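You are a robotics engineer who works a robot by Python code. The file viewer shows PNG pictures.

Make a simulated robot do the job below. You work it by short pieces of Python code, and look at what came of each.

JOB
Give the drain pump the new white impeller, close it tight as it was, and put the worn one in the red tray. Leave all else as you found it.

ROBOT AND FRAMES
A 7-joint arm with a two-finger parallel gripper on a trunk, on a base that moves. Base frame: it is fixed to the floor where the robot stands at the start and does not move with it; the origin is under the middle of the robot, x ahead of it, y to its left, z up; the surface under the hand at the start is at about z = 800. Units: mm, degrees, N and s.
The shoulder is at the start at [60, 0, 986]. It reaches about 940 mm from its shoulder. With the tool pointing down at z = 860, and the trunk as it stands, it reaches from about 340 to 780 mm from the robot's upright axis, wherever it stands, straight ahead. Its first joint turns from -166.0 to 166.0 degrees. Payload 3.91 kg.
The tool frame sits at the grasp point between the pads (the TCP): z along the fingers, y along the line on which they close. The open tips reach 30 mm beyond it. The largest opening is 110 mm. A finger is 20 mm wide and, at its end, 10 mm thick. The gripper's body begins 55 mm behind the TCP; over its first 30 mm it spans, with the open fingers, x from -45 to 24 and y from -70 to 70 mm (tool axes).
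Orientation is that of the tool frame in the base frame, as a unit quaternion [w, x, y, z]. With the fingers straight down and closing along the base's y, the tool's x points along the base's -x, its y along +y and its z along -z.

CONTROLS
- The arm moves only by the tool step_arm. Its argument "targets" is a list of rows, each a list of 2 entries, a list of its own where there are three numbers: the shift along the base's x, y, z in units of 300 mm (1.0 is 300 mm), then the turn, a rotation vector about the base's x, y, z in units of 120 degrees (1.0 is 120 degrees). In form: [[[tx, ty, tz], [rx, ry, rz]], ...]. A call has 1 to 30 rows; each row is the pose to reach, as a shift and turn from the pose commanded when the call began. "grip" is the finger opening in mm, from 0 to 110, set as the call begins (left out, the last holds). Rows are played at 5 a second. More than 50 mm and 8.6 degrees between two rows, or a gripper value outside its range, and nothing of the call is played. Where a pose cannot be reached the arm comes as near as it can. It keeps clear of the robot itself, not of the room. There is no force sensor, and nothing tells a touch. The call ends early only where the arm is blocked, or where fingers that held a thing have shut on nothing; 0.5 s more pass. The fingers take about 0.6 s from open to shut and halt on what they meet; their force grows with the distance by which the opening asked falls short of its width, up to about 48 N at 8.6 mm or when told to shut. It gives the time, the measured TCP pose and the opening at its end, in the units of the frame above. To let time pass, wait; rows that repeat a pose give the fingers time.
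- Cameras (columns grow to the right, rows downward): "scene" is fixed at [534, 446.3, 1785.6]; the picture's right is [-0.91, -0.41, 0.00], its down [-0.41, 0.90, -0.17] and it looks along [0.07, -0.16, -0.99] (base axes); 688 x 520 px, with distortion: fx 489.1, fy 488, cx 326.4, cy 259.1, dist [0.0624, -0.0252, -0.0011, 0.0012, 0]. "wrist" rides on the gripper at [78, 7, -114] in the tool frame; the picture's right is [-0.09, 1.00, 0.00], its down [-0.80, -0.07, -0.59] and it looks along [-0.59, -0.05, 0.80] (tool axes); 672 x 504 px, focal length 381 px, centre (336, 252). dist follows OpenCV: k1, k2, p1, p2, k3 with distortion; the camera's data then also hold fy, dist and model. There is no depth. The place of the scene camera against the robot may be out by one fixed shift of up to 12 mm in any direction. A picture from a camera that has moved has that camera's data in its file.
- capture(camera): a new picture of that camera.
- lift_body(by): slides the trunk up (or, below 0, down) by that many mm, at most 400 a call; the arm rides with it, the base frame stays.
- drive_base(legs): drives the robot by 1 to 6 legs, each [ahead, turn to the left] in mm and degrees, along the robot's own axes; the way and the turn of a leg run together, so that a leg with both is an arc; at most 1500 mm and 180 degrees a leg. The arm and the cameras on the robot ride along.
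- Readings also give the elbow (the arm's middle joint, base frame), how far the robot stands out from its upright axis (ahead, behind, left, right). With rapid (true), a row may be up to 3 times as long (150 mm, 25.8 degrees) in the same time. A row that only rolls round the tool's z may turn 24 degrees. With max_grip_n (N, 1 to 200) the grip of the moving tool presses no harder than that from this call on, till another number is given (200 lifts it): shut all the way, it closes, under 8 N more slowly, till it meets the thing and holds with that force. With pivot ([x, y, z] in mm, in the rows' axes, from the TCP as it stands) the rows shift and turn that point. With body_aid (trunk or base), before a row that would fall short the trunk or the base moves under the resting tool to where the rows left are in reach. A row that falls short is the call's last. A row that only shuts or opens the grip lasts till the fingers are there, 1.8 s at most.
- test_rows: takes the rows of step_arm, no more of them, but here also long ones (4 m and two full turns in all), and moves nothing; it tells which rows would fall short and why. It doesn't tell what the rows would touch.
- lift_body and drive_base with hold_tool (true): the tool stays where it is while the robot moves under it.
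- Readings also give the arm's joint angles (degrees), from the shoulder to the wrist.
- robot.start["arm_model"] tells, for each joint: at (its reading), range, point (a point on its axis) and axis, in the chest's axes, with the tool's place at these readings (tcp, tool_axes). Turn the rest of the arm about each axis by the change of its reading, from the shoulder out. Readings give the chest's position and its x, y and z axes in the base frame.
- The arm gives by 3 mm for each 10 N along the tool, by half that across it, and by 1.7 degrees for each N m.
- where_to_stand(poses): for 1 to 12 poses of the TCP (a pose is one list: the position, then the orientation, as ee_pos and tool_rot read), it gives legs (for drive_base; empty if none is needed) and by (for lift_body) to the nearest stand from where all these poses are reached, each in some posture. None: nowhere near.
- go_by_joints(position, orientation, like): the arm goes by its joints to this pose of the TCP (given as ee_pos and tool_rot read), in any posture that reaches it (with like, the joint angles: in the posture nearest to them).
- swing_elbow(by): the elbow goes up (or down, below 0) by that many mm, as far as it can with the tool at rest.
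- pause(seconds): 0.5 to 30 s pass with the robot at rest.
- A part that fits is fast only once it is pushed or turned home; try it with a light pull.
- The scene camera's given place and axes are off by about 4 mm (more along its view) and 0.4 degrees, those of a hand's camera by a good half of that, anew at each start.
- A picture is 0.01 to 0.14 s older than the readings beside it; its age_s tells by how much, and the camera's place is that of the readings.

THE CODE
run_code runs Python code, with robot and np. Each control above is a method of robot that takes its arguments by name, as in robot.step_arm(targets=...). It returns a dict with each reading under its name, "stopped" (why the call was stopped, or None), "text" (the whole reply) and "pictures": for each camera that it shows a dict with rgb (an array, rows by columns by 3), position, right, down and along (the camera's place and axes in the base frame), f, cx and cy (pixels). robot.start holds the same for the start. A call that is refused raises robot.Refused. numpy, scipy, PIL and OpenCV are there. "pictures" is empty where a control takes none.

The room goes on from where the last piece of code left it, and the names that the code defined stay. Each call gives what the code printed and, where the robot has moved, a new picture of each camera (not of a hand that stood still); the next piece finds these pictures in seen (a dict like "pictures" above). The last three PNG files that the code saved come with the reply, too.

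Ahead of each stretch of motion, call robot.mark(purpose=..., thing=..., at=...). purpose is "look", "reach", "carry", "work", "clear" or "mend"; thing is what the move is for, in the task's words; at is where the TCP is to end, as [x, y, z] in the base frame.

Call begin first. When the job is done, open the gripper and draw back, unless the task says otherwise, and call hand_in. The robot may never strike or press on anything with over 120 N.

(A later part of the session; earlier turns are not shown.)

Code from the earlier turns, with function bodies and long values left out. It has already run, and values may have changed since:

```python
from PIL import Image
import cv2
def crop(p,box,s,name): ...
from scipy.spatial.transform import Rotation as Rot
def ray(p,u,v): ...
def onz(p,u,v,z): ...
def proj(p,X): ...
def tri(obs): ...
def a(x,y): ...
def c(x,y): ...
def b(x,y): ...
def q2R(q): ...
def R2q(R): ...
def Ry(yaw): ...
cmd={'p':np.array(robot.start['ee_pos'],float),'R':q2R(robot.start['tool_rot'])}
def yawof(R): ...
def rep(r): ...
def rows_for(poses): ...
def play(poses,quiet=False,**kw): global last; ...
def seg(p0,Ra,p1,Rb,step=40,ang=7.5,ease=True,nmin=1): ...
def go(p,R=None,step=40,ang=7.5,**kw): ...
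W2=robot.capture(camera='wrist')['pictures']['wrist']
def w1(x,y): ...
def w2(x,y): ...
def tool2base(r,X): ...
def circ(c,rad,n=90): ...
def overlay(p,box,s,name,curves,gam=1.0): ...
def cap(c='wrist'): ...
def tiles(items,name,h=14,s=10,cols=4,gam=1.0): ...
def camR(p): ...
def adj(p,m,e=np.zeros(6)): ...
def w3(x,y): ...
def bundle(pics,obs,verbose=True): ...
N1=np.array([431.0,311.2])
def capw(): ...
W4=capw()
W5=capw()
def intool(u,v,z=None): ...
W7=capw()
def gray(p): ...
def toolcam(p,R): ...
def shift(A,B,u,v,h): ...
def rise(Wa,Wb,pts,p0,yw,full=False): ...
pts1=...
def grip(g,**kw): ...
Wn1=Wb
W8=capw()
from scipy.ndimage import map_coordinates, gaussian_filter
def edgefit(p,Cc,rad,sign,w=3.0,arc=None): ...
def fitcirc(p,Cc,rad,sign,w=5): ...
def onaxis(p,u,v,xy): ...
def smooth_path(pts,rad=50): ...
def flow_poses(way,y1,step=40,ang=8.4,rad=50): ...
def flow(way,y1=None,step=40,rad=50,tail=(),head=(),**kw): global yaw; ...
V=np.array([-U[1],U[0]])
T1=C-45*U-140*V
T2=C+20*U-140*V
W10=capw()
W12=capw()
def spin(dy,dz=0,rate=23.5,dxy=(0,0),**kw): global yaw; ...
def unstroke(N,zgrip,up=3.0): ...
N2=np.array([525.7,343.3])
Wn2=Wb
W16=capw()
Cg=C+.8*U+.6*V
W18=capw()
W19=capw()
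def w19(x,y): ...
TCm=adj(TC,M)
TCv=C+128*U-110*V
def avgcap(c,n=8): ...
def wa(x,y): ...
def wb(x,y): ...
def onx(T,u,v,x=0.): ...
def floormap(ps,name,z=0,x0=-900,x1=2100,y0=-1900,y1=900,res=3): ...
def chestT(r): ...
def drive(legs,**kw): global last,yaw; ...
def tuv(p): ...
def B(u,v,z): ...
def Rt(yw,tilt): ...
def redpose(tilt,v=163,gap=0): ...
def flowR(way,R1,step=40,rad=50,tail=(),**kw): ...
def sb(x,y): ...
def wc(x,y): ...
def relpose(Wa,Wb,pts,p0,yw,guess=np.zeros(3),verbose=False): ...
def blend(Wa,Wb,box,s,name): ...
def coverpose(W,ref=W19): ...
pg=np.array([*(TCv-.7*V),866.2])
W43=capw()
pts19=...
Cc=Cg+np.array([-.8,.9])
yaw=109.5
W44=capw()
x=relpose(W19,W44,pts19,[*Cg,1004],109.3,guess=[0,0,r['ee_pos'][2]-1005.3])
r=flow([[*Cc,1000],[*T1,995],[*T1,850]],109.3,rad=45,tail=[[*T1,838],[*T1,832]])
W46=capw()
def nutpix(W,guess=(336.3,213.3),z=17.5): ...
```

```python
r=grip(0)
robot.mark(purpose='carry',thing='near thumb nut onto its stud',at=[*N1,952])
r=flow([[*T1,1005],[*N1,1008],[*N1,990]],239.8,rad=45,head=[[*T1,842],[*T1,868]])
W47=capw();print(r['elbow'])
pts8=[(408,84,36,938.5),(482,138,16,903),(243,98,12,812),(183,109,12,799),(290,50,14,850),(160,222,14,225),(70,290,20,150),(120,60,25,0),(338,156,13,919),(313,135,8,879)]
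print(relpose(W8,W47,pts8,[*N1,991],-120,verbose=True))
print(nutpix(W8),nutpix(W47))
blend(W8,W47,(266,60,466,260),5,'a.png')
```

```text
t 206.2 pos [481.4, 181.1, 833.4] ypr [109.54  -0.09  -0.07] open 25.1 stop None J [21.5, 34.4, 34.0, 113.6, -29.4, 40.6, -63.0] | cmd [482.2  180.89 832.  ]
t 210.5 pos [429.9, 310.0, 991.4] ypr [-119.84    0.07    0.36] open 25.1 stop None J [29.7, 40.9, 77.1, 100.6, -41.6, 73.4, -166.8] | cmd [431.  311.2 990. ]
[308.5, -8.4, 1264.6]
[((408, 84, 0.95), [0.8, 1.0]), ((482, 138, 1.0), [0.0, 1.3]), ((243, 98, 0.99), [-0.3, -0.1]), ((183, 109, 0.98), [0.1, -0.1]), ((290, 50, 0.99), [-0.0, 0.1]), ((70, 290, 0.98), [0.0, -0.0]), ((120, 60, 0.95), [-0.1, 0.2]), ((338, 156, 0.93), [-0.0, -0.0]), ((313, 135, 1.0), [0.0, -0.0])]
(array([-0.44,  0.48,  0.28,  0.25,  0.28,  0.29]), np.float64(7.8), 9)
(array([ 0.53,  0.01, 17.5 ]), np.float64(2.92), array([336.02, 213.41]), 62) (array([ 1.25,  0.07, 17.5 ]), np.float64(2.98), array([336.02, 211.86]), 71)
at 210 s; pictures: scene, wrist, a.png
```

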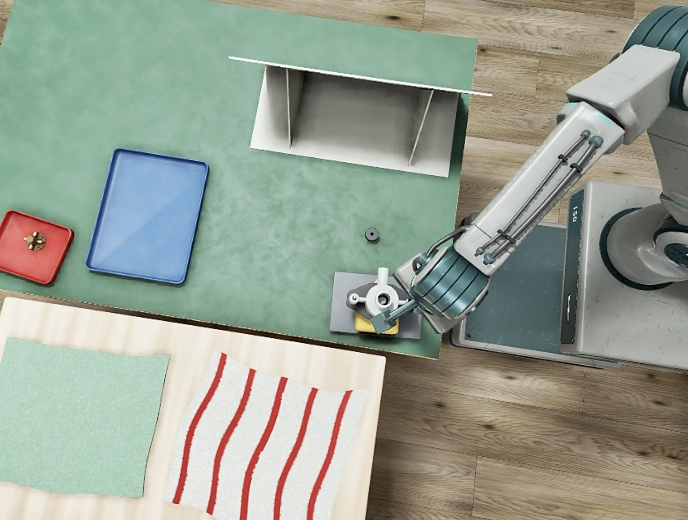

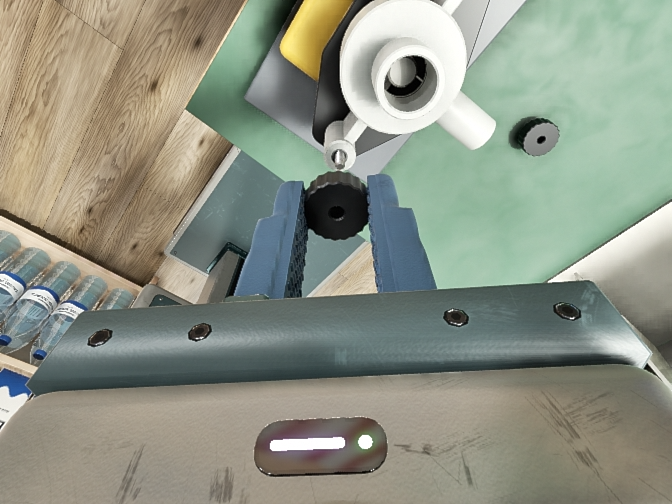

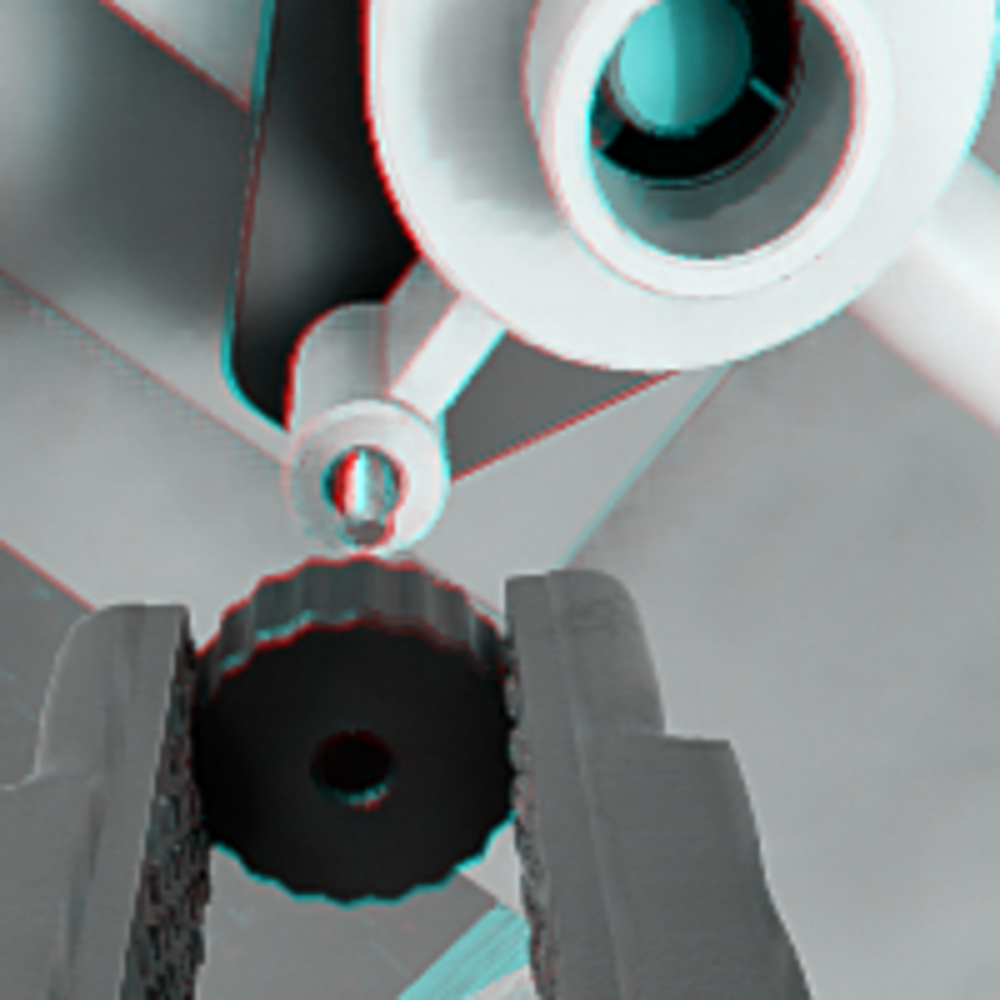

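```python
Na=N1+np.array([.4,-.5])
r=play([(np.array([*Na,z]),cmd['R']) for z in (982,971,965.5)])
W48=capw()
ptsn1=[(423,109,42,938.5),(500,166,18,903),(231,112,12,812),(166,124,12,799),(283,60,14,850),(70,290,20,150),(120,60,25,0),(310,158,7,879),(327,148,7,880)]
x=relpose(Wn1,W48,ptsn1,[*N1,956],-120,guess=[0,0,10.5],verbose=True);print(x)
e=x[0][:2]+np.array([.08,.13])
if np.linalg.norm(e)<2.5:
    Na=Na-e;print(Na)
    r=play([(np.array([*Na,z]),cmd['R']) for z in (963,960,957,954,951.5)])
    W49=capw();print(relpose(Wn1,W49,ptsn1,[*N1,956],-120,guess=[0,0,-1]));print(relpose(W5,W49,pts1,[*N1,949],-120,guess=[0,0,5]),nutpix(W49),nutpix(W5))
    overlay(W49,(236,100,436,280),4,'a.png',[],.7)
```

```text
t 211.5 pos [430.9, 309.9, 965.7] ypr [-120.      0.02    0.26] open 25.1 stop None J [29.0, 42.2, 75.1, 102.7, -43.3, 70.5, -165.6] | cmd [431.4 310.7 965.5]
[((423, 109, 0.94), [0.5, 0.5]), ((500, 166, 0.99), [-0.1, 1.3]), ((231, 112, 0.99), [-0.0, -0.2]), ((166, 124, 0.97), [0.3, -0.1]), ((283, 60, 0.99), [-0.1, -0.1]), ((70, 290, 0.96), [0.1, 0.0]), ((120, 60, 0.97), [-0.1, 0.1]), ((310, 158, 0.99), [-0.1, 0.0]), ((327, 148, 0.99), [0.4, 0.1])]
(array([ 0.23, -0.52, 11.26,  0.2 ,  0.31, -0.03]), np.float64(7.8), 9)
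[431.09 311.09]
t 212.7 pos [429.8, 310.4, 953.0] ypr [-119.9     0.06    0.1 ] open 25.1 stop None J [28.4, 43.0, 74.0, 103.6, -44.4, 69.1, -164.9] | cmd [431.09 311.09 951.5 ]
(array([-0.16, -0.14, -1.47,  0.11,  0.29, -0.05]), np.float64(8.5), 9)
(array([0.08, 0.09, 5.64, 0.07, 0.03, 0.06]), np.float64(5.3), 7) (array([ 1.21, -0.08, 17.5 ]), np.float64(2.98), array([335.66, 211.96]), 65) (array([ 0.75, -0.03, 17.5 ]), np.float64(3.03), array([335.87, 212.94]), 67)
at 213 s; pictures: scene, wrist, a.png
```

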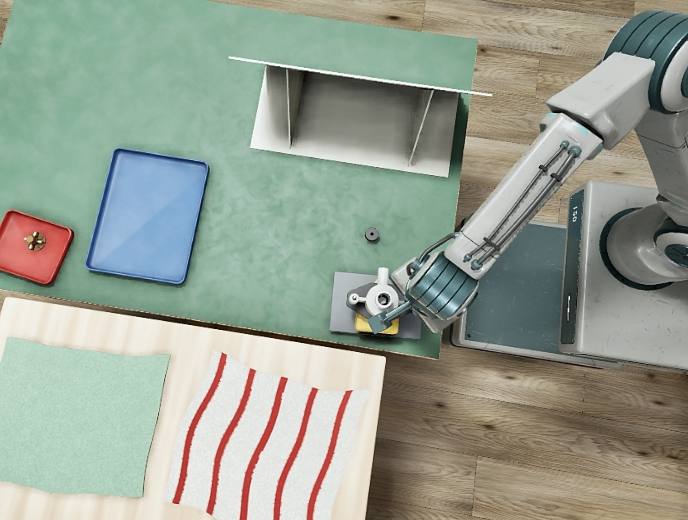

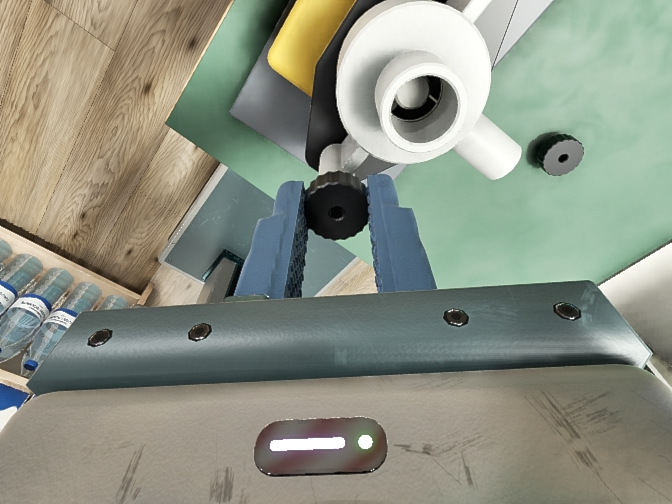

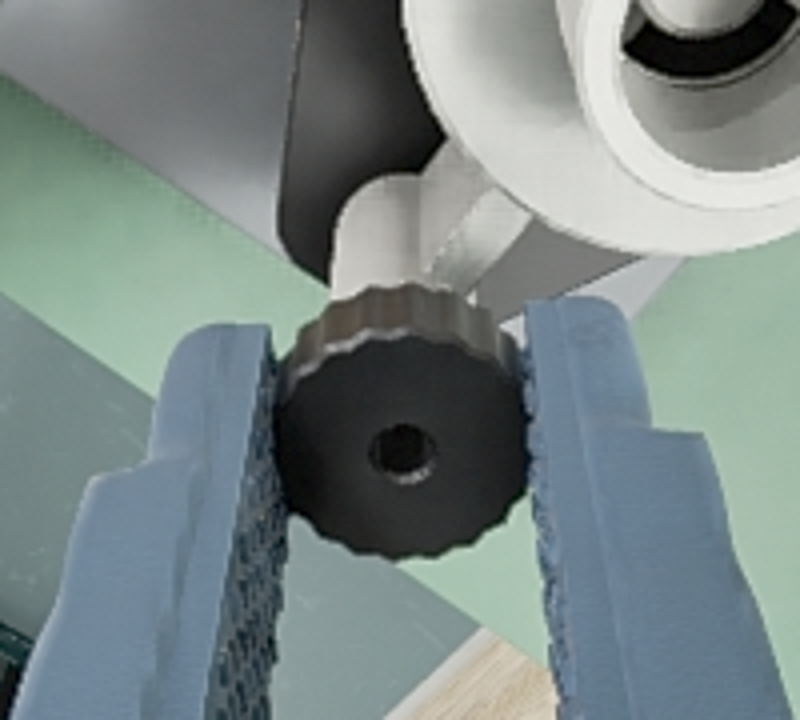

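```python
pts5=[(229,114,12,812),(164,127,12,799),(280,60,14,850),(306,90,10,850),(70,290,20,150),(120,60,25,0),(309,161,7,879),(326,151,7,880),(200,60,12,799),(428,114,42,938.5),(505,170,20,903)]
def nuth(Wref,W,pts,N,yw,guess=0,dyaw=0):
    p0=np.array([*N,949.]);c0=toolcam(p0,Ry(yw))
    P0=onz(c0,*nutpix(Wref)[2],949-17.8)
    x,cost,n=relpose(Wref,W,pts,p0,yw,guess=[0,0,guess])
    E=Rot.from_rotvec(x[3:],degrees=True);c1=toolcam(p0-[0,0,32]+E.apply([0,0,32])+x[:3],E*Ry(yw))
    P1=onaxis(c1,*nutpix(W)[2],P0[:2])
    return round(float(P1[2]-P0[2]),2),x
def knurl(W):
    c_,_,_,_=nutpix(W);G=gaussian_filter(gray(W).astype(float),.5)
    th=np.radians(np.arange(135,226,1.));rr=np.arange(12,15.5,.05);e=[]
    for t in th:
        q=proj(TCm,c_+np.stack([rr*np.cos(t),rr*np.sin(t),0*rr],1));pr=map_coordinates(G,[q[:,1],q[:,0]],order=3)
        g=np.clip(np.gradient(pr),0,None)**3;e.append((g@rr)/max(g.sum(),1e-9))
    e=np.array(e);e-=np.polyval(np.polyfit(th,e,3),th)
    z=(e*np.exp(-20j*th)).mean();return round(float(-np.degrees(np.angle(z))/20),1),round(float(abs(z)),2)
print(nuth(W5,W49,pts5,N1,-120,5),'knurl',knurl(W4),knurl(W5),knurl(W7),knurl(Wn1),knurl(W49))
robot.mark(purpose='work',thing='screw down the near thumb nut',at=[*Na,948])
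r=spin(-360,-1.5,rate=20);Wb=capw()
print(nuth(W5,Wb,pts5,N1,-120,4),knurl(Wb))
```

```text
(3.9, array([-0.06, -0.1 ,  4.42,  0.19,  0.08,  0.14])) knurl (3.0, 0.12) (3.9, 0.12) (5.5, 0.12) (7.3, 0.12) (7.4, 0.12)
t 216.9 pos [430.5, 310.7, 952.7] ypr [-120.      0.21    0.14] open 25.1 stop None J [-25.2, 21.3, -3.8, 103.7, 1.9, 55.2, 156.4] | cmd [431.09 311.09 950.  ]
(3.54, array([-0.09, -0.11,  3.64,  0.13,  0.07,  0.36])) (5.9, 0.12)
at 217 s; pictures: scene, wrist
```

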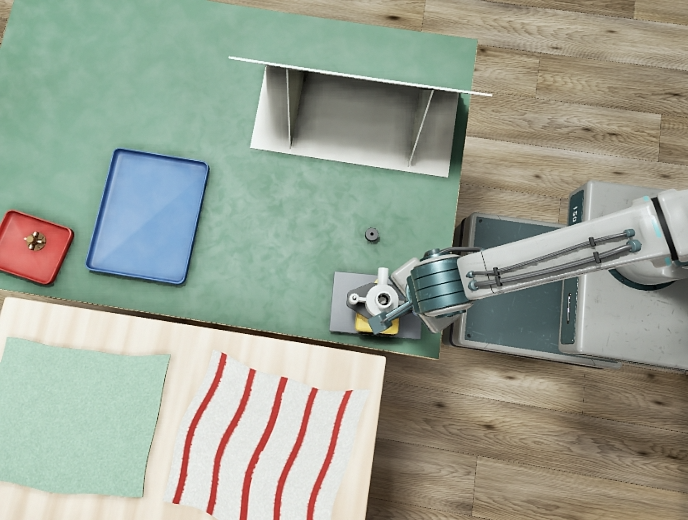

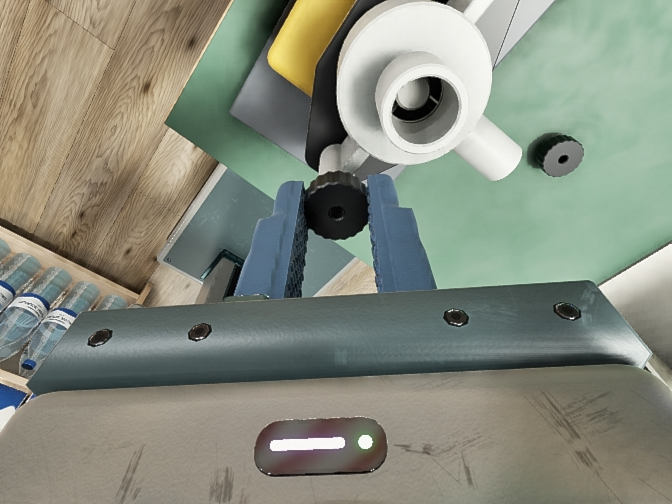

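```python
def regrip(N,z,dy=360,**kw):
    grip(36,quiet=True)
    r=spin(dy,z-cmd['p'][2],dxy=N-cmd['p'][:2],quiet=True)
    if r['stopped']: raise Exception('stopped')
    return grip(0,**kw)
for z in (950.7,949.7):
    regrip(Na,z);Wa=capw()
    r=spin(-360,-1.2);Wb=capw()
    print(nuth(W5,Wa,pts5,N1,-120,z-948),knurl(Wa),nuth(W5,Wb,pts5,N1,-120,z-949),knurl(Wb))
    if r['stopped']: break
```

```text
t 221.8 pos [430.6, 312.2, 951.5] ypr [-119.9    -0.2     0.11] open 25.0 stop None J [28.0, 42.5, 73.2, 103.8, -44.1, 68.5, -165.1] | cmd [431.09 311.09 950.7 ]
t 225.6 pos [430.5, 310.5, 950.4] ypr [-120.     -0.04    0.16] open 25.0 stop None J [-26.6, 21.4, -5.5, 103.8, 2.4, 54.8, 155.9] | cmd [431.09 311.09 949.5 ]
(3.12, array([ 0.22,  0.3 ,  2.95,  0.09, -0.11,  0.16])) (7.0, 0.13) (2.3, array([ 0.21,  0.32,  2.11,  0.1 , -0.1 ,  0.11])) (6.5, 0.12)
t 230.6 pos [430.6, 310.1, 949.9] ypr [-119.9    -0.2     0.11] open 24.9 stop None J [28.0, 42.6, 73.3, 103.9, -44.3, 68.5, -164.9] | cmd [431.09 311.09 949.7 ]
t 234.4 pos [431.3, 309.9, 949.5] ypr [-120.15    0.2    -0.11] open 25.0 stop None J [-25.9, 21.5, -4.6, 103.8, 2.2, 54.8, 156.2] | cmd [431.09 311.09 948.5 ]
(2.13, array([ 0.12, -0.08,  2.35,  0.03, -0.14,  0.15])) (8.4, 0.13) (1.48, array([ 0.02, -0.08,  1.52,  0.03,  0.1 ,  0.03])) (7.3, 0.13)
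at 234 s; pictures: scene, wrist
```

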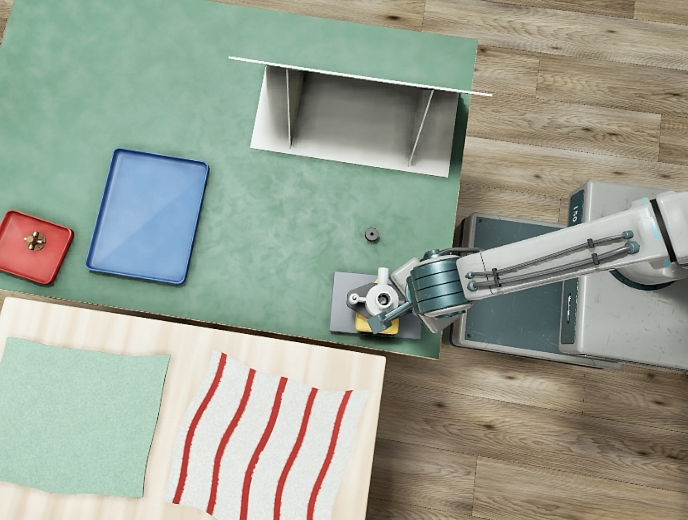

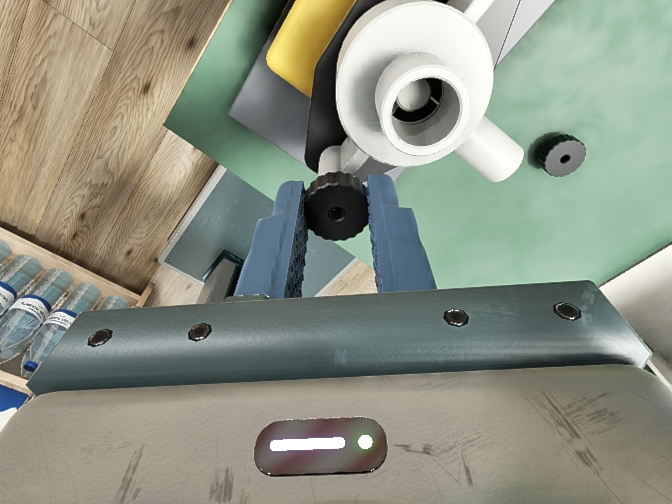

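```python
regrip(Na,949.);Wa=capw()
r=spin(-369,-1.0);Wb=capw();print(nuth(W5,Wa,pts5,N1,-120,1),knurl(Wa),knurl(Wb))
def lag(r): return round((yawof(q2R(r['tool_rot']))[0]-yaw+180)%360-180,2)
print('lag',lag(r))
if not r['stopped'] and lag(r)<.8:
    regrip(Na,948.2,369);Wa=capw();print(nuth(W5,Wa,pts5,N1,-120,.5),knurl(Wa))
```

```text
t 239.4 pos [430.6, 310.8, 950.1] ypr [-119.74   -0.2     0.12] open 25.0 stop None J [27.9, 42.2, 72.7, 104.0, -43.9, 67.9, -165.5] | cmd [431.09 311.09 949.  ]
t 243.2 pos [430.6, 310.6, 950.3] ypr [-128.92    0.     -0.  ] open 25.2 stop None J [-28.0, 21.6, -7.2, 103.8, 3.2, 54.8, 164.2] | cmd [431.09 311.09 948.  ]
(1.96, array([ 0.15,  0.17,  2.16,  0.16, -0.25,  0.33])) (8.0, 0.12) (7.1, 0.13)
lag 0.28
t 248.2 pos [430.5, 311.6, 949.1] ypr [-119.74    0.21    0.14] open 25.2 stop None J [27.6, 42.3, 72.3, 103.6, -43.4, 68.2, -165.9] | cmd [431.09 311.09 948.2 ]
(0.92, array([0.45, 0.77, 1.18, 0.06, 0.21, 0.42])) (-1.2, 0.13)
at 248 s; pictures: scene, wrist
```

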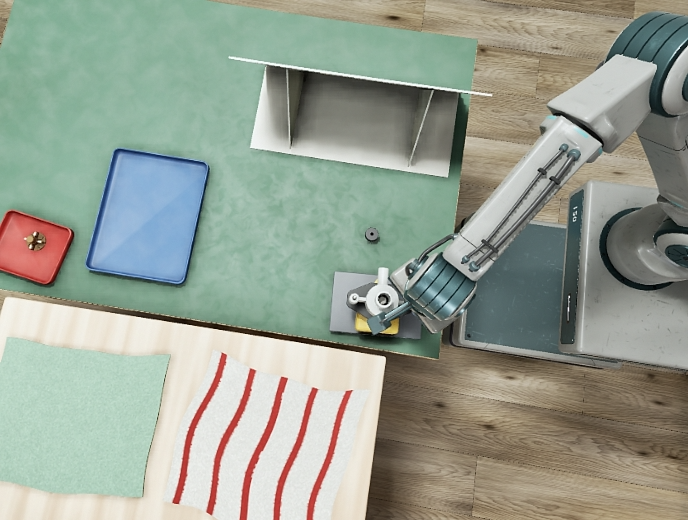

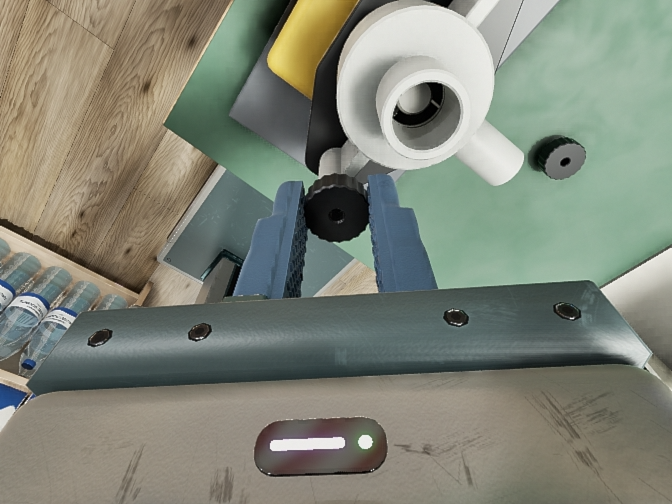

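```python
k0=knurl(Wa)[0]
def tighten(steps,dzper=-.8/360):
    for s_ in steps:
        r=spin(-s_,dzper*s_,rate=23.5 if s_>100 else 14,quiet=True);W=capw();k=knurl(W)
        sl=(k[0]-k0+9)%18-9
        print('yaw',round(yaw,1),'lag',lag(r),'knurl',k,'slip',round(sl,1),r['ee_pos'],r['opening'],r['stopped'])
        if r['stopped'] or lag(r)>.9 or abs(sl)>3.5: break
    return r,W
r,Wb=tighten([250,60,30,12,8])
overlay(Wb,(236,100,436,280),4,'a.png',[],.7)
```

```text
yaw -10.2 lag 1.25 knurl (6.4, 0.13) slip 7.6 [431.5, 311.4, 949.5] 25.1 None
at 251 s; pictures: scene, wrist, a.png
```

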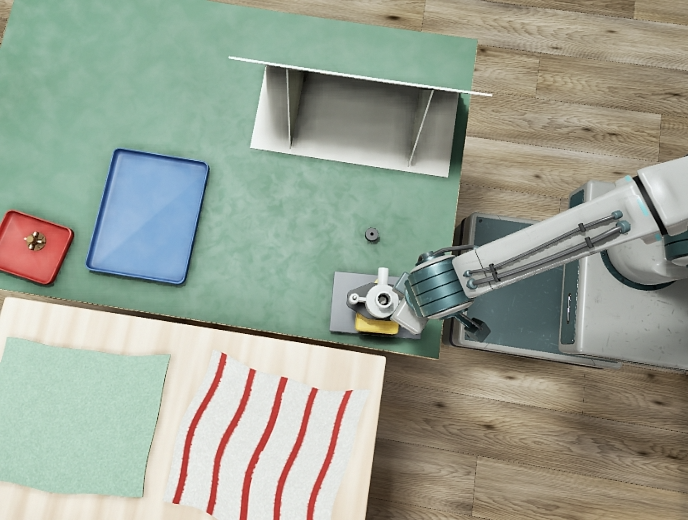

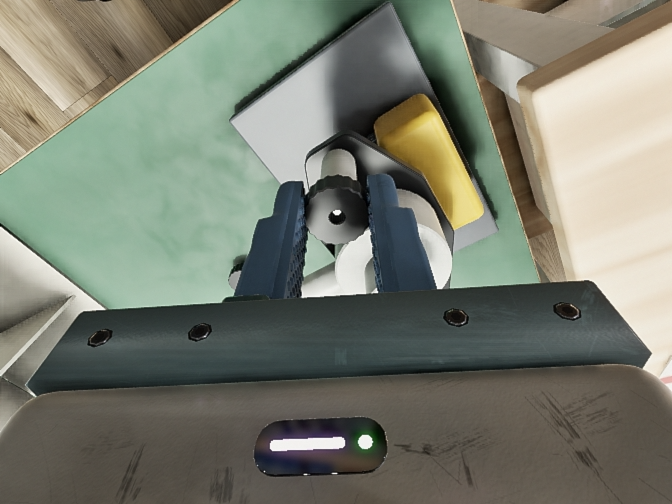

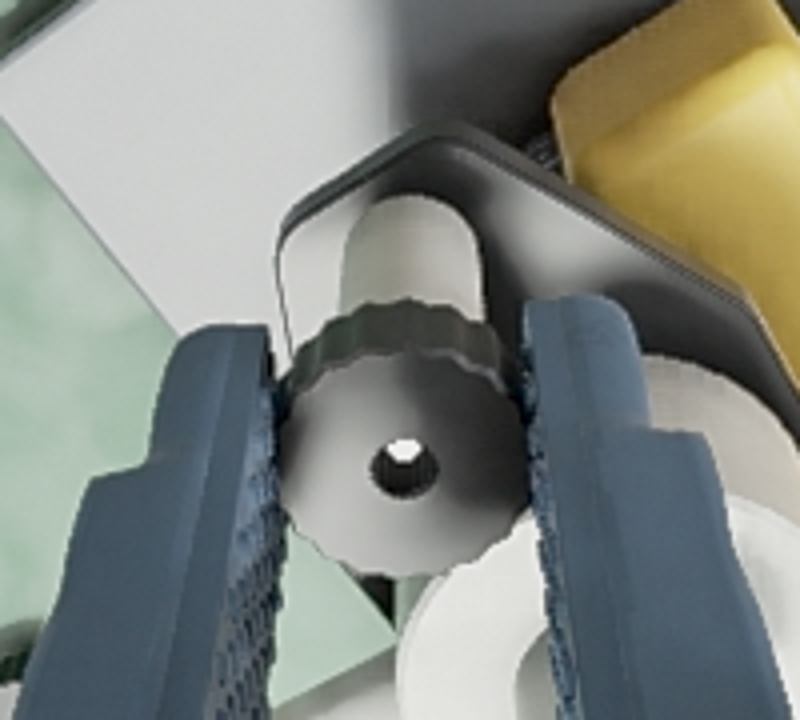

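```python
def knurl2(W,c_):
    G=gaussian_filter(gray(W).astype(float),.5);res=[]
    for th,dz,rr in [(np.radians(np.arange(135,226,1.)),0,np.arange(12.2,15.2,.05)),(np.radians(np.arange(-45,46,1.)),11,np.arange(12.,15.5,.05))]:
        e=[]
        for t in th:
            q=proj(TCm,c_+np.stack([rr*np.cos(t),rr*np.sin(t),0*rr+dz],1));pr=map_coordinates(G,[q[:,1],q[:,0]],order=3)
            g=np.clip(np.gradient(pr),0,None)**3;e.append((g@rr)/max(g.sum(),1e-9))
        e=np.array(e);e=np.clip(e,np.median(e)-.7,np.median(e)+.7);e-=np.polyval(np.polyfit(th,e,3),th)
        z=(e*np.exp(-20j*th)).mean();res.append((round(float(-np.degrees(np.angle(z))/20),1),round(float(abs(z)),2)))
    return res
cn=nutpix(Wa)[0];print(cn,nutpix(Wb)[0])
print(knurl2(Wa,cn),knurl2(Wb,cn))
r=spin(-6,0,rate=6);Wc=capw()
print('lag',lag(r),knurl2(Wc,cn))
blend(Wb,Wc,(286,160,386,260),8,'a.png')
```

```text
[ 0.02 -0.24 17.5 ] [-1.15  0.12 17.5 ]
[(-1.2, 0.13), (1.7, 0.12)] [(7.4, 0.08), (-6.9, 0.04)]
t 251.8 pos [431.5, 311.5, 949.4] ypr [-14.95   0.11   0.01] open 25.3 stop None J [-9.8, 22.3, 15.6, 103.8, -7.1, 55.0, 59.2] | cmd [431.09 311.09 947.64]
lag 1.25 [(-4.1, 0.08), (2.4, 0.04)]
at 252 s; pictures: scene, wrist, a.png
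```

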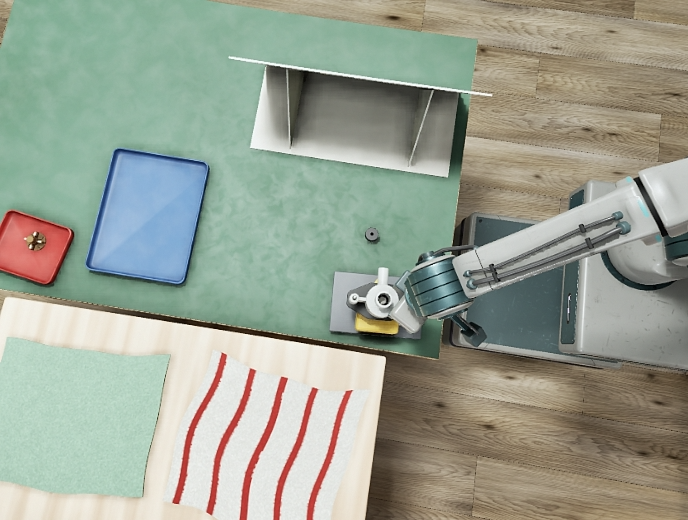

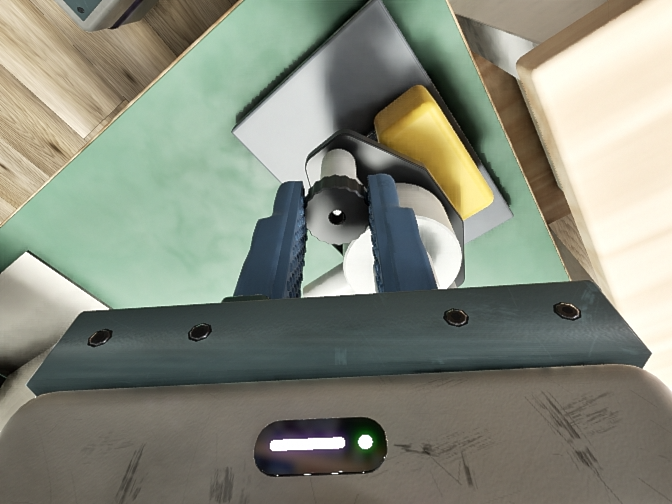

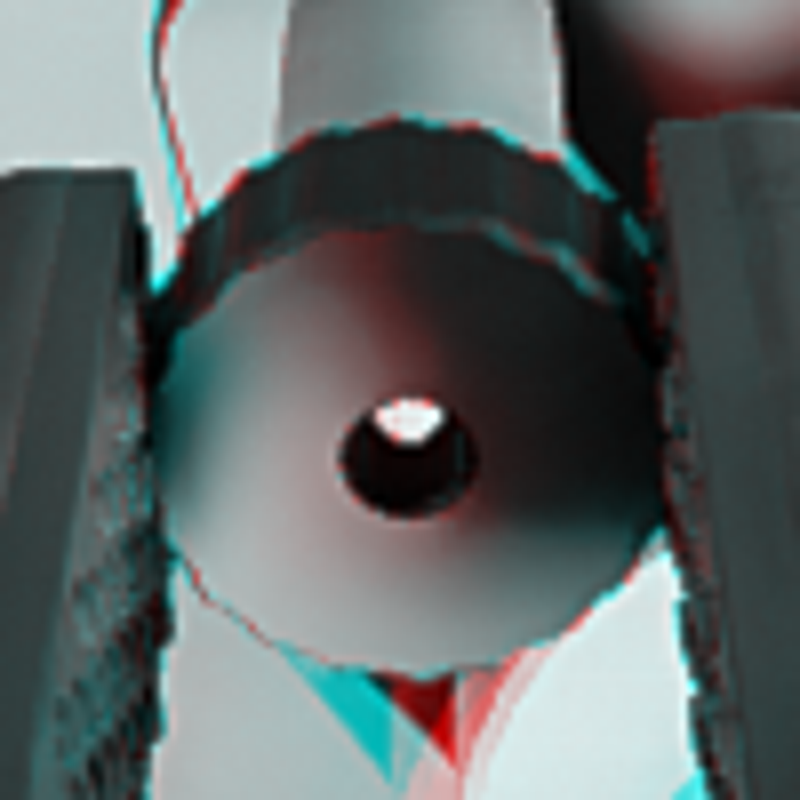

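```python
def topview(W,z,half=20,s=12,T=None):
    T=T or TCm
    g=np.arange(-half,half,1/s);YY,XX=np.meshgrid(g,-g)
    q=proj(T,np.stack([XX,YY,XX*0+z],-1).reshape(-1,3)).reshape(len(g),len(g),2).astype(np.float32)
    im=cv2.remap(np.asarray(W['rgb']).astype(np.uint8),q[...,0],q[...,1],cv2.INTER_CUBIC);return (255*(im/255.)**.7).astype(np.uint8)
def unwrap(W,c_,t0,t1,dz=0):
    th=np.radians(np.arange(t0,t1,.125));rr=np.arange(11.5,16,.04);TT,RR=np.meshgrid(th,rr)
    q=proj(TCm,(c_+np.stack([RR*np.cos(TT),RR*np.sin(TT),0*RR+dz],-1)).reshape(-1,3)).reshape(*TT.shape,2).astype(np.float32)
    im=cv2.remap(np.asarray(W['rgb']).astype(np.uint8),q[...,0],q[...,1],cv2.INTER_CUBIC);im=(255*(im/255.)**.7).astype(np.uint8);im[:8,::80]=[255,0,0];return im
cb=onz(TCm,286+408/8-.5,160+458/8-.5,17.5);print(cb)
Image.fromarray(np.vstack([unwrap(W,c_,-60,60,11) for W,c_ in[(Wa,cn),(Wb,cb),(Wc,cb)]]+[unwrap(W,c_,120,240) for W,c_ in[(Wa,cn),(Wb,cb),(Wc,cb)]])).save('a.png')
Image.fromarray(np.hstack([topview(W10,17.5),topview(Wc,17.5)])).save('b.png')
```

```text
[-1.03  0.07 17.5 ]
at 252 s; pictures: a.png, b.png
```

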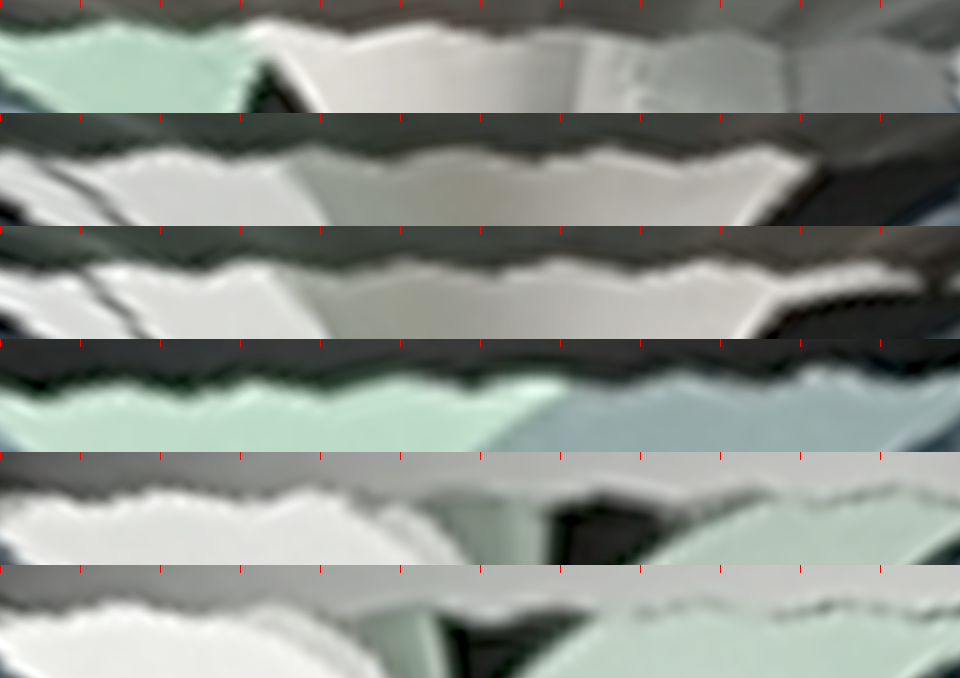

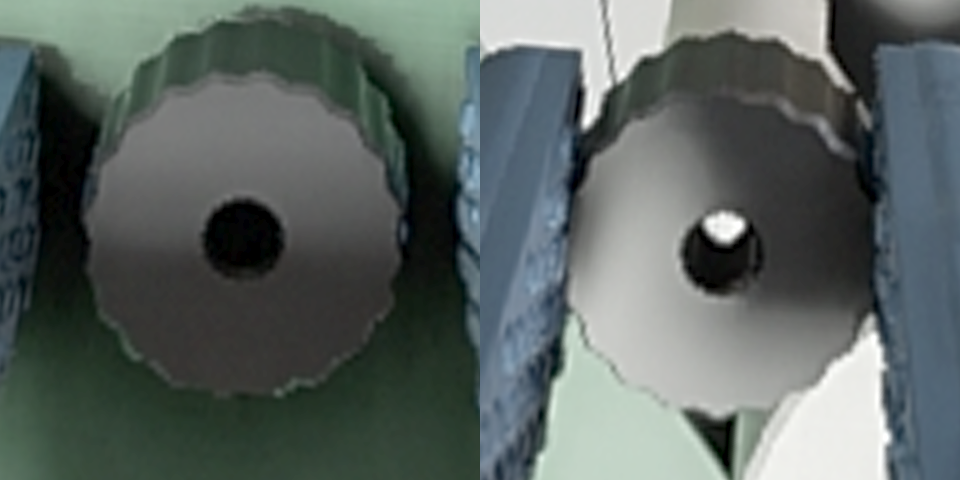

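```python
robot.mark(purpose='clear',thing='near thumb nut',at=[430,311,992])
r=grip(38)
r=flow([[*Na,972],[430,311,992]],19.2)
W50=capw()
pts2w=[(251,55,10,812),(418,40,10,812),(280,173,8,812),(408,124,10,850),(318,120,7,879),(356,117,7,879),(484,148,12,790),(344,260,24,938.5)]
x,cst,n=relpose(W2,W50,pts2w,[430,311,993],19.4,verbose=True);print(x)
def camx(p0,yw,x):
    E=Rot.from_rotvec(x[3:],degrees=True);return toolcam(np.array(p0,float)-[0,0,32]+E.apply([0,0,32])+x[:3],E*Ry(yw))
c0=camx([430,311,993],19.4,np.zeros(6));c1=camx([430,311,993],19.4,x)
Pn=onz(c0,336,170,930);print('expected',proj(c1,Pn)-[336,170],'per mm',proj(c1,Pn+[0,0,1])-proj(c1,Pn),'seen',shift(gray(W2),gray(W50),336,170,27),shift(gray(W2),gray(W50),336,176,6))
Image.fromarray(np.hstack([np.array(Image.fromarray(np.asarray(W['rgb']).astype(np.uint8)).crop((296,105,376,215)).resize((560,770),Image.BICUBIC)) for W in (W2,W50)])).save('a.png')
```

```text
t 252.3 pos [431.6, 311.4, 949.3] ypr [-16.1    0.24  -0.08] open 37.5 stop None J [-10.0, 22.3, 15.4, 103.8, -7.0, 55.0, 60.1] | cmd [431.09 311.09 947.64]
t 253.9 pos [430.3, 310.8, 993.3] ypr [19.7  0.  -0. ] open 37.5 stop None J [-4.5, 19.7, 22.3, 100.4, -8.4, 61.5, 25.7] | cmd [430. 311. 992.]
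[((251, 55, 1.0), [0.0, 0.1]), ((418, 40, 0.99), [0.1, 0.0]), ((280, 173, 0.98), [-0.0, 0.0]), ((408, 124, 0.98), [0.2, 0.0]), ((318, 120, 0.98), [-0.2, -0.1]), ((356, 117, 0.96), [0.0, 0.1]), ((484, 148, 0.99), [-0.0, -0.1]), ((344, 260, 0.96), [-1.7, -0.0])]
[ 0.71 -0.12  0.66  0.08 -0.02  0.33]
expected [ 0.51 -1.81] per mm [-0.    0.84] seen (array([ 0.96, -1.52], dtype=float32), 0.9572659288911001) (array([ 0.82, -1.63], dtype=float32), 0.9808290843546843)
at 254 s; pictures: scene, wrist, a.png
```

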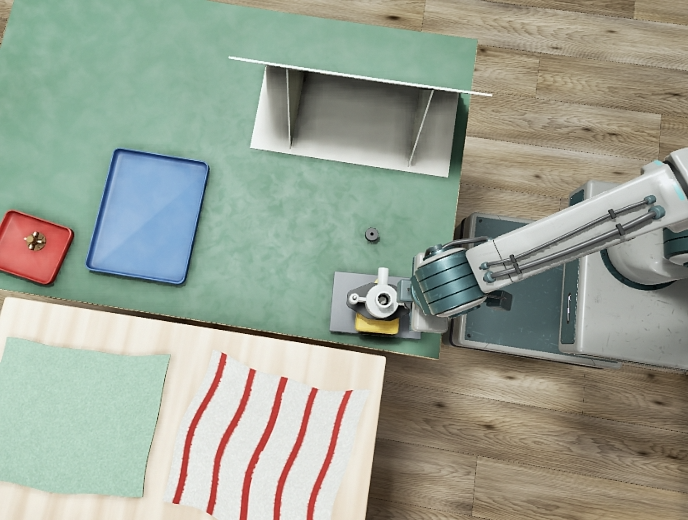

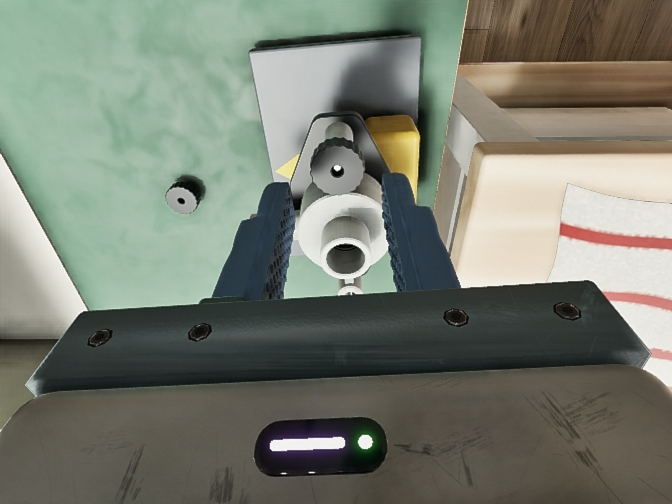

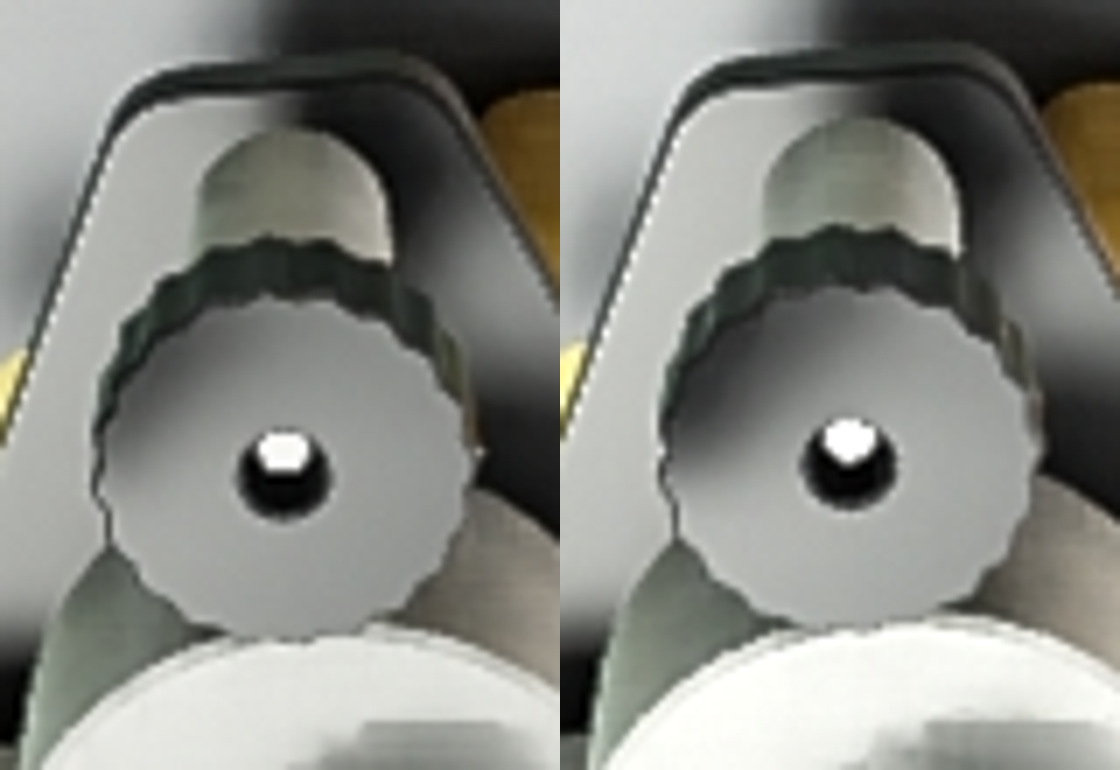

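```python
robot.mark(purpose='reach',thing='far thumb nut on the table',at=[*T2,831.5])
poses=flow_poses([[*T2,990],[*T2,880]],109.1,rad=60)
r=play(poses+[(np.array([*T2,z]),Ry(109.1)) for z in (864,847,836,831.3)]);yaw=109.1
W51=capw();print(nutpix(W16),nutpix(W51))
```

```text
t 257.6 pos [542.8, 202.5, 831.2] ypr [109.22   0.07  -0.09] open 37.5 stop None J [17.5, 41.3, 31.5, 99.5, -28.1, 47.4, -66.3] | cmd [543.55 202.38 831.3 ]
(array([ 0.79,  0.19, 17.5 ]), np.float64(3.34), array([336.41, 212.83]), 72) (array([ 1.9 ,  0.46, 17.5 ]), np.float64(3.36), array([336.86, 210.38]), 72)
at 258 s; pictures: scene, wrist
```

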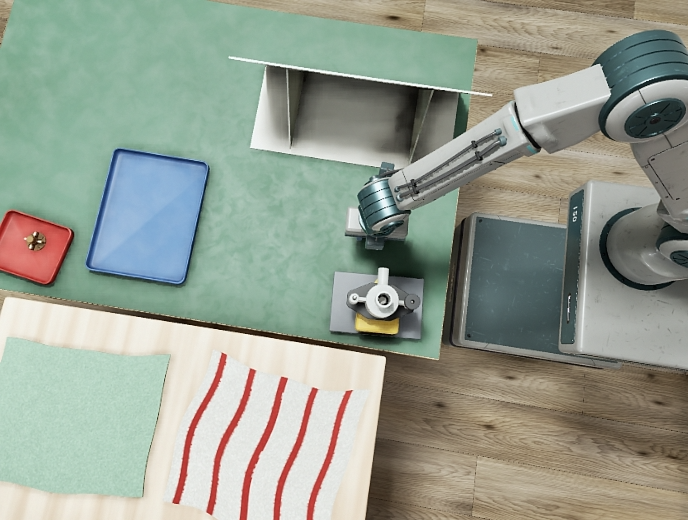

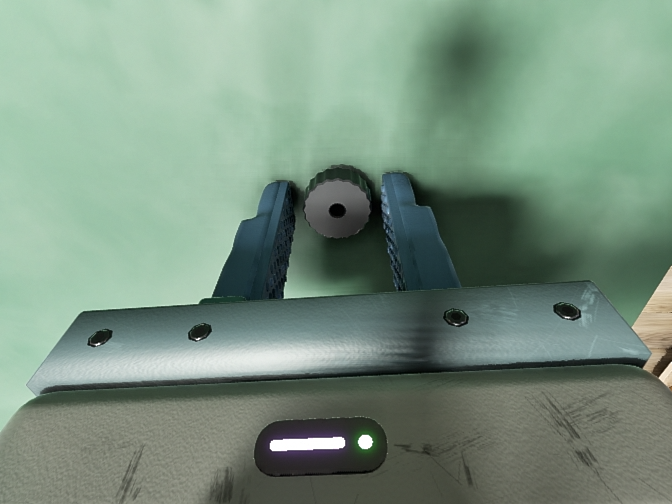

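```python
pg=cmd['p']+cmd['R'].apply([1.4,.4,0])
r=play([(pg,cmd['R'])]*2,grip=0)
robot.mark(purpose='carry',thing='far thumb nut onto its stud',at=[*N2,952])
r=flow([[*pg[:2],1005],[*N2,1005],[*N2,980]],224.8,rad=45,head=[[*pg[:2],842],[*pg[:2],868]],tail=[[*N2,970],[*N2,965.5]])
W52=capw();print(r['elbow'])
ptsn2=[(267,18,10,812),(441,91,12,812),(174,258,10,799),(255,115,12,850),(324,130,9,879),(364,142,8,879),(140,174,14,790),(30,320,20,200),(80,230,25,0),(218,240,9,830),(298,124,8,850),(336,148,8,880)]
x=relpose(Wn2,W52,ptsn2,[*N2,956],-135,guess=[0,0,10.5],verbose=True);print(x)
print(nutpix(Wn2),nutpix(W52),nutpix(W12))
pts12=[(265,18,10,812),(445,92,12,812),(170,262,10,799),(252,118,12,850),(326,136,10,879),(366,146,8,879),(140,176,14,790),(30,320,20,200),(80,230,25,0),(216,243,9,830),(298,127,8,850),(337,151,8,880)]
print(relpose(W12,W52,pts12,[*N2,949],-135,guess=[0,0,17.5]),relpose(W12,Wn2,pts12,[*N2,949],-135,guess=[0,0,7]))
```

```text
t 258.1 pos [543.5, 201.5, 830.5] ypr [109.22   0.07  -0.09] open 25.5 stop None J [17.6, 41.2, 31.5, 99.8, -28.1, 47.2, -66.4] | cmd [543.63 200.92 831.3 ]
t 262.4 pos [525.5, 343.3, 966.2] ypr [-135.23    0.04    0.11] open 25.5 stop None J [15.8, 47.5, 60.6, 80.6, -41.3, 75.7, -162.4] | cmd [525.7 343.3 965.5]
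[341.9, 48.5, 1231.6]
[((267, 18, 0.99), [-0.1, -0.1]), ((441, 91, 0.99), [-0.0, 0.1]), ((255, 115, 0.99), [0.2, -0.1]), ((324, 130, 0.96), [-1.0, -0.2]), ((364, 142, 0.98), [-0.1, 0.2]), ((140, 174, 0.92), [-2.4, 1.0]), ((30, 320, 0.99), [0.1, -0.8]), ((80, 230, 0.86), [-0.1, 0.1]), ((218, 240, 0.88), [0.0, 0.3]), ((298, 124, 0.99), [0.3, -0.4]), ((336, 148, 0.98), [2.0, 0.9])]
(array([ 0.57,  0.34,  9.79, -0.04,  0.15, -0.13]), np.float64(14.9), 11)
(array([ 1.  , -0.28, 17.5 ]), np.float64(3.06), array([335.2 , 212.46]), 68) (array([ 1.93, -0.11, 17.5 ]), np.float64(2.96), array([335.42, 210.4 ]), 72) (array([ 1.44, -0.52, 17.5 ]), np.float64(2.96), array([334.5 , 211.55]), 59)
(array([ 1.11,  0.14, 16.54,  0.18, -0.06, -0.1 ]), np.float64(16.9), 10) (array([ 0.77, -0.  ,  6.95,  0.16, -0.12,  0.07]), np.float64(10.3), 11)
at 262 s; pictures: scene, wrist
```

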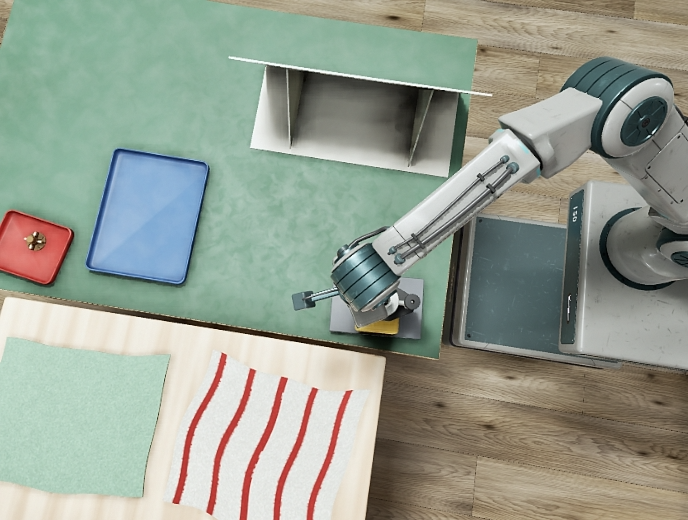

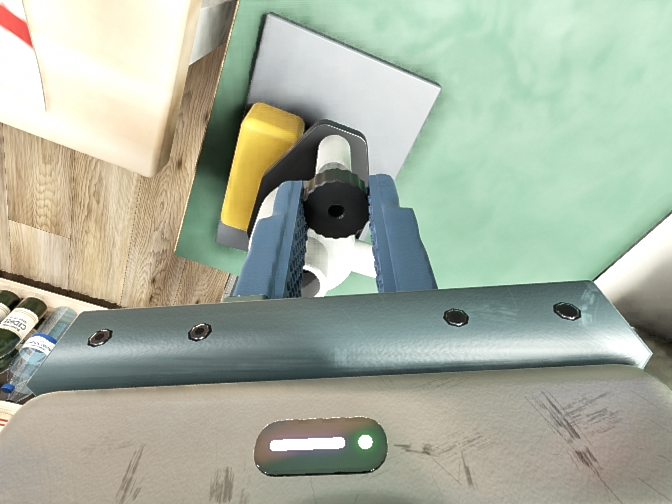

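```python
Nb=N2-np.array([1.6,.7])
r=play([(np.array([*Nb,z]),cmd['R']) for z in (964,961,958,954.5,951)])
W53=capw();print(relpose(W12,W53,pts12,[*N2,949],-135,guess=[0,0,4]),nutpix(W53));print(nuth(W12,W53,pts12,N2,-135,4),knurl2(W53,nutpix(W53)[0]))
overlay(W53,(236,100,436,280),4,'a.png',[],.7)
```

```text
t 263.9 pos [523.9, 342.2, 952.6] ypr [-135.33    0.11   -0.04] open 25.5 stop None J [15.8, 48.0, 60.0, 82.1, -41.9, 74.0, -161.7] | cmd [524.1 342.6 951. ]
(array([-0.49, -0.43,  2.52,  0.03, -0.01, -0.17]), np.float64(11.9), 9) (array([ 1.74, -0.45, 17.5 ]), np.float64(2.9), array([334.61, 210.87]), 71)
(3.11, array([-0.49, -0.43,  2.52,  0.03, -0.01, -0.17])) [(3.0, 0.08), (8.8, 0.16)]
at 264 s; pictures: scene, wrist, a.png
```

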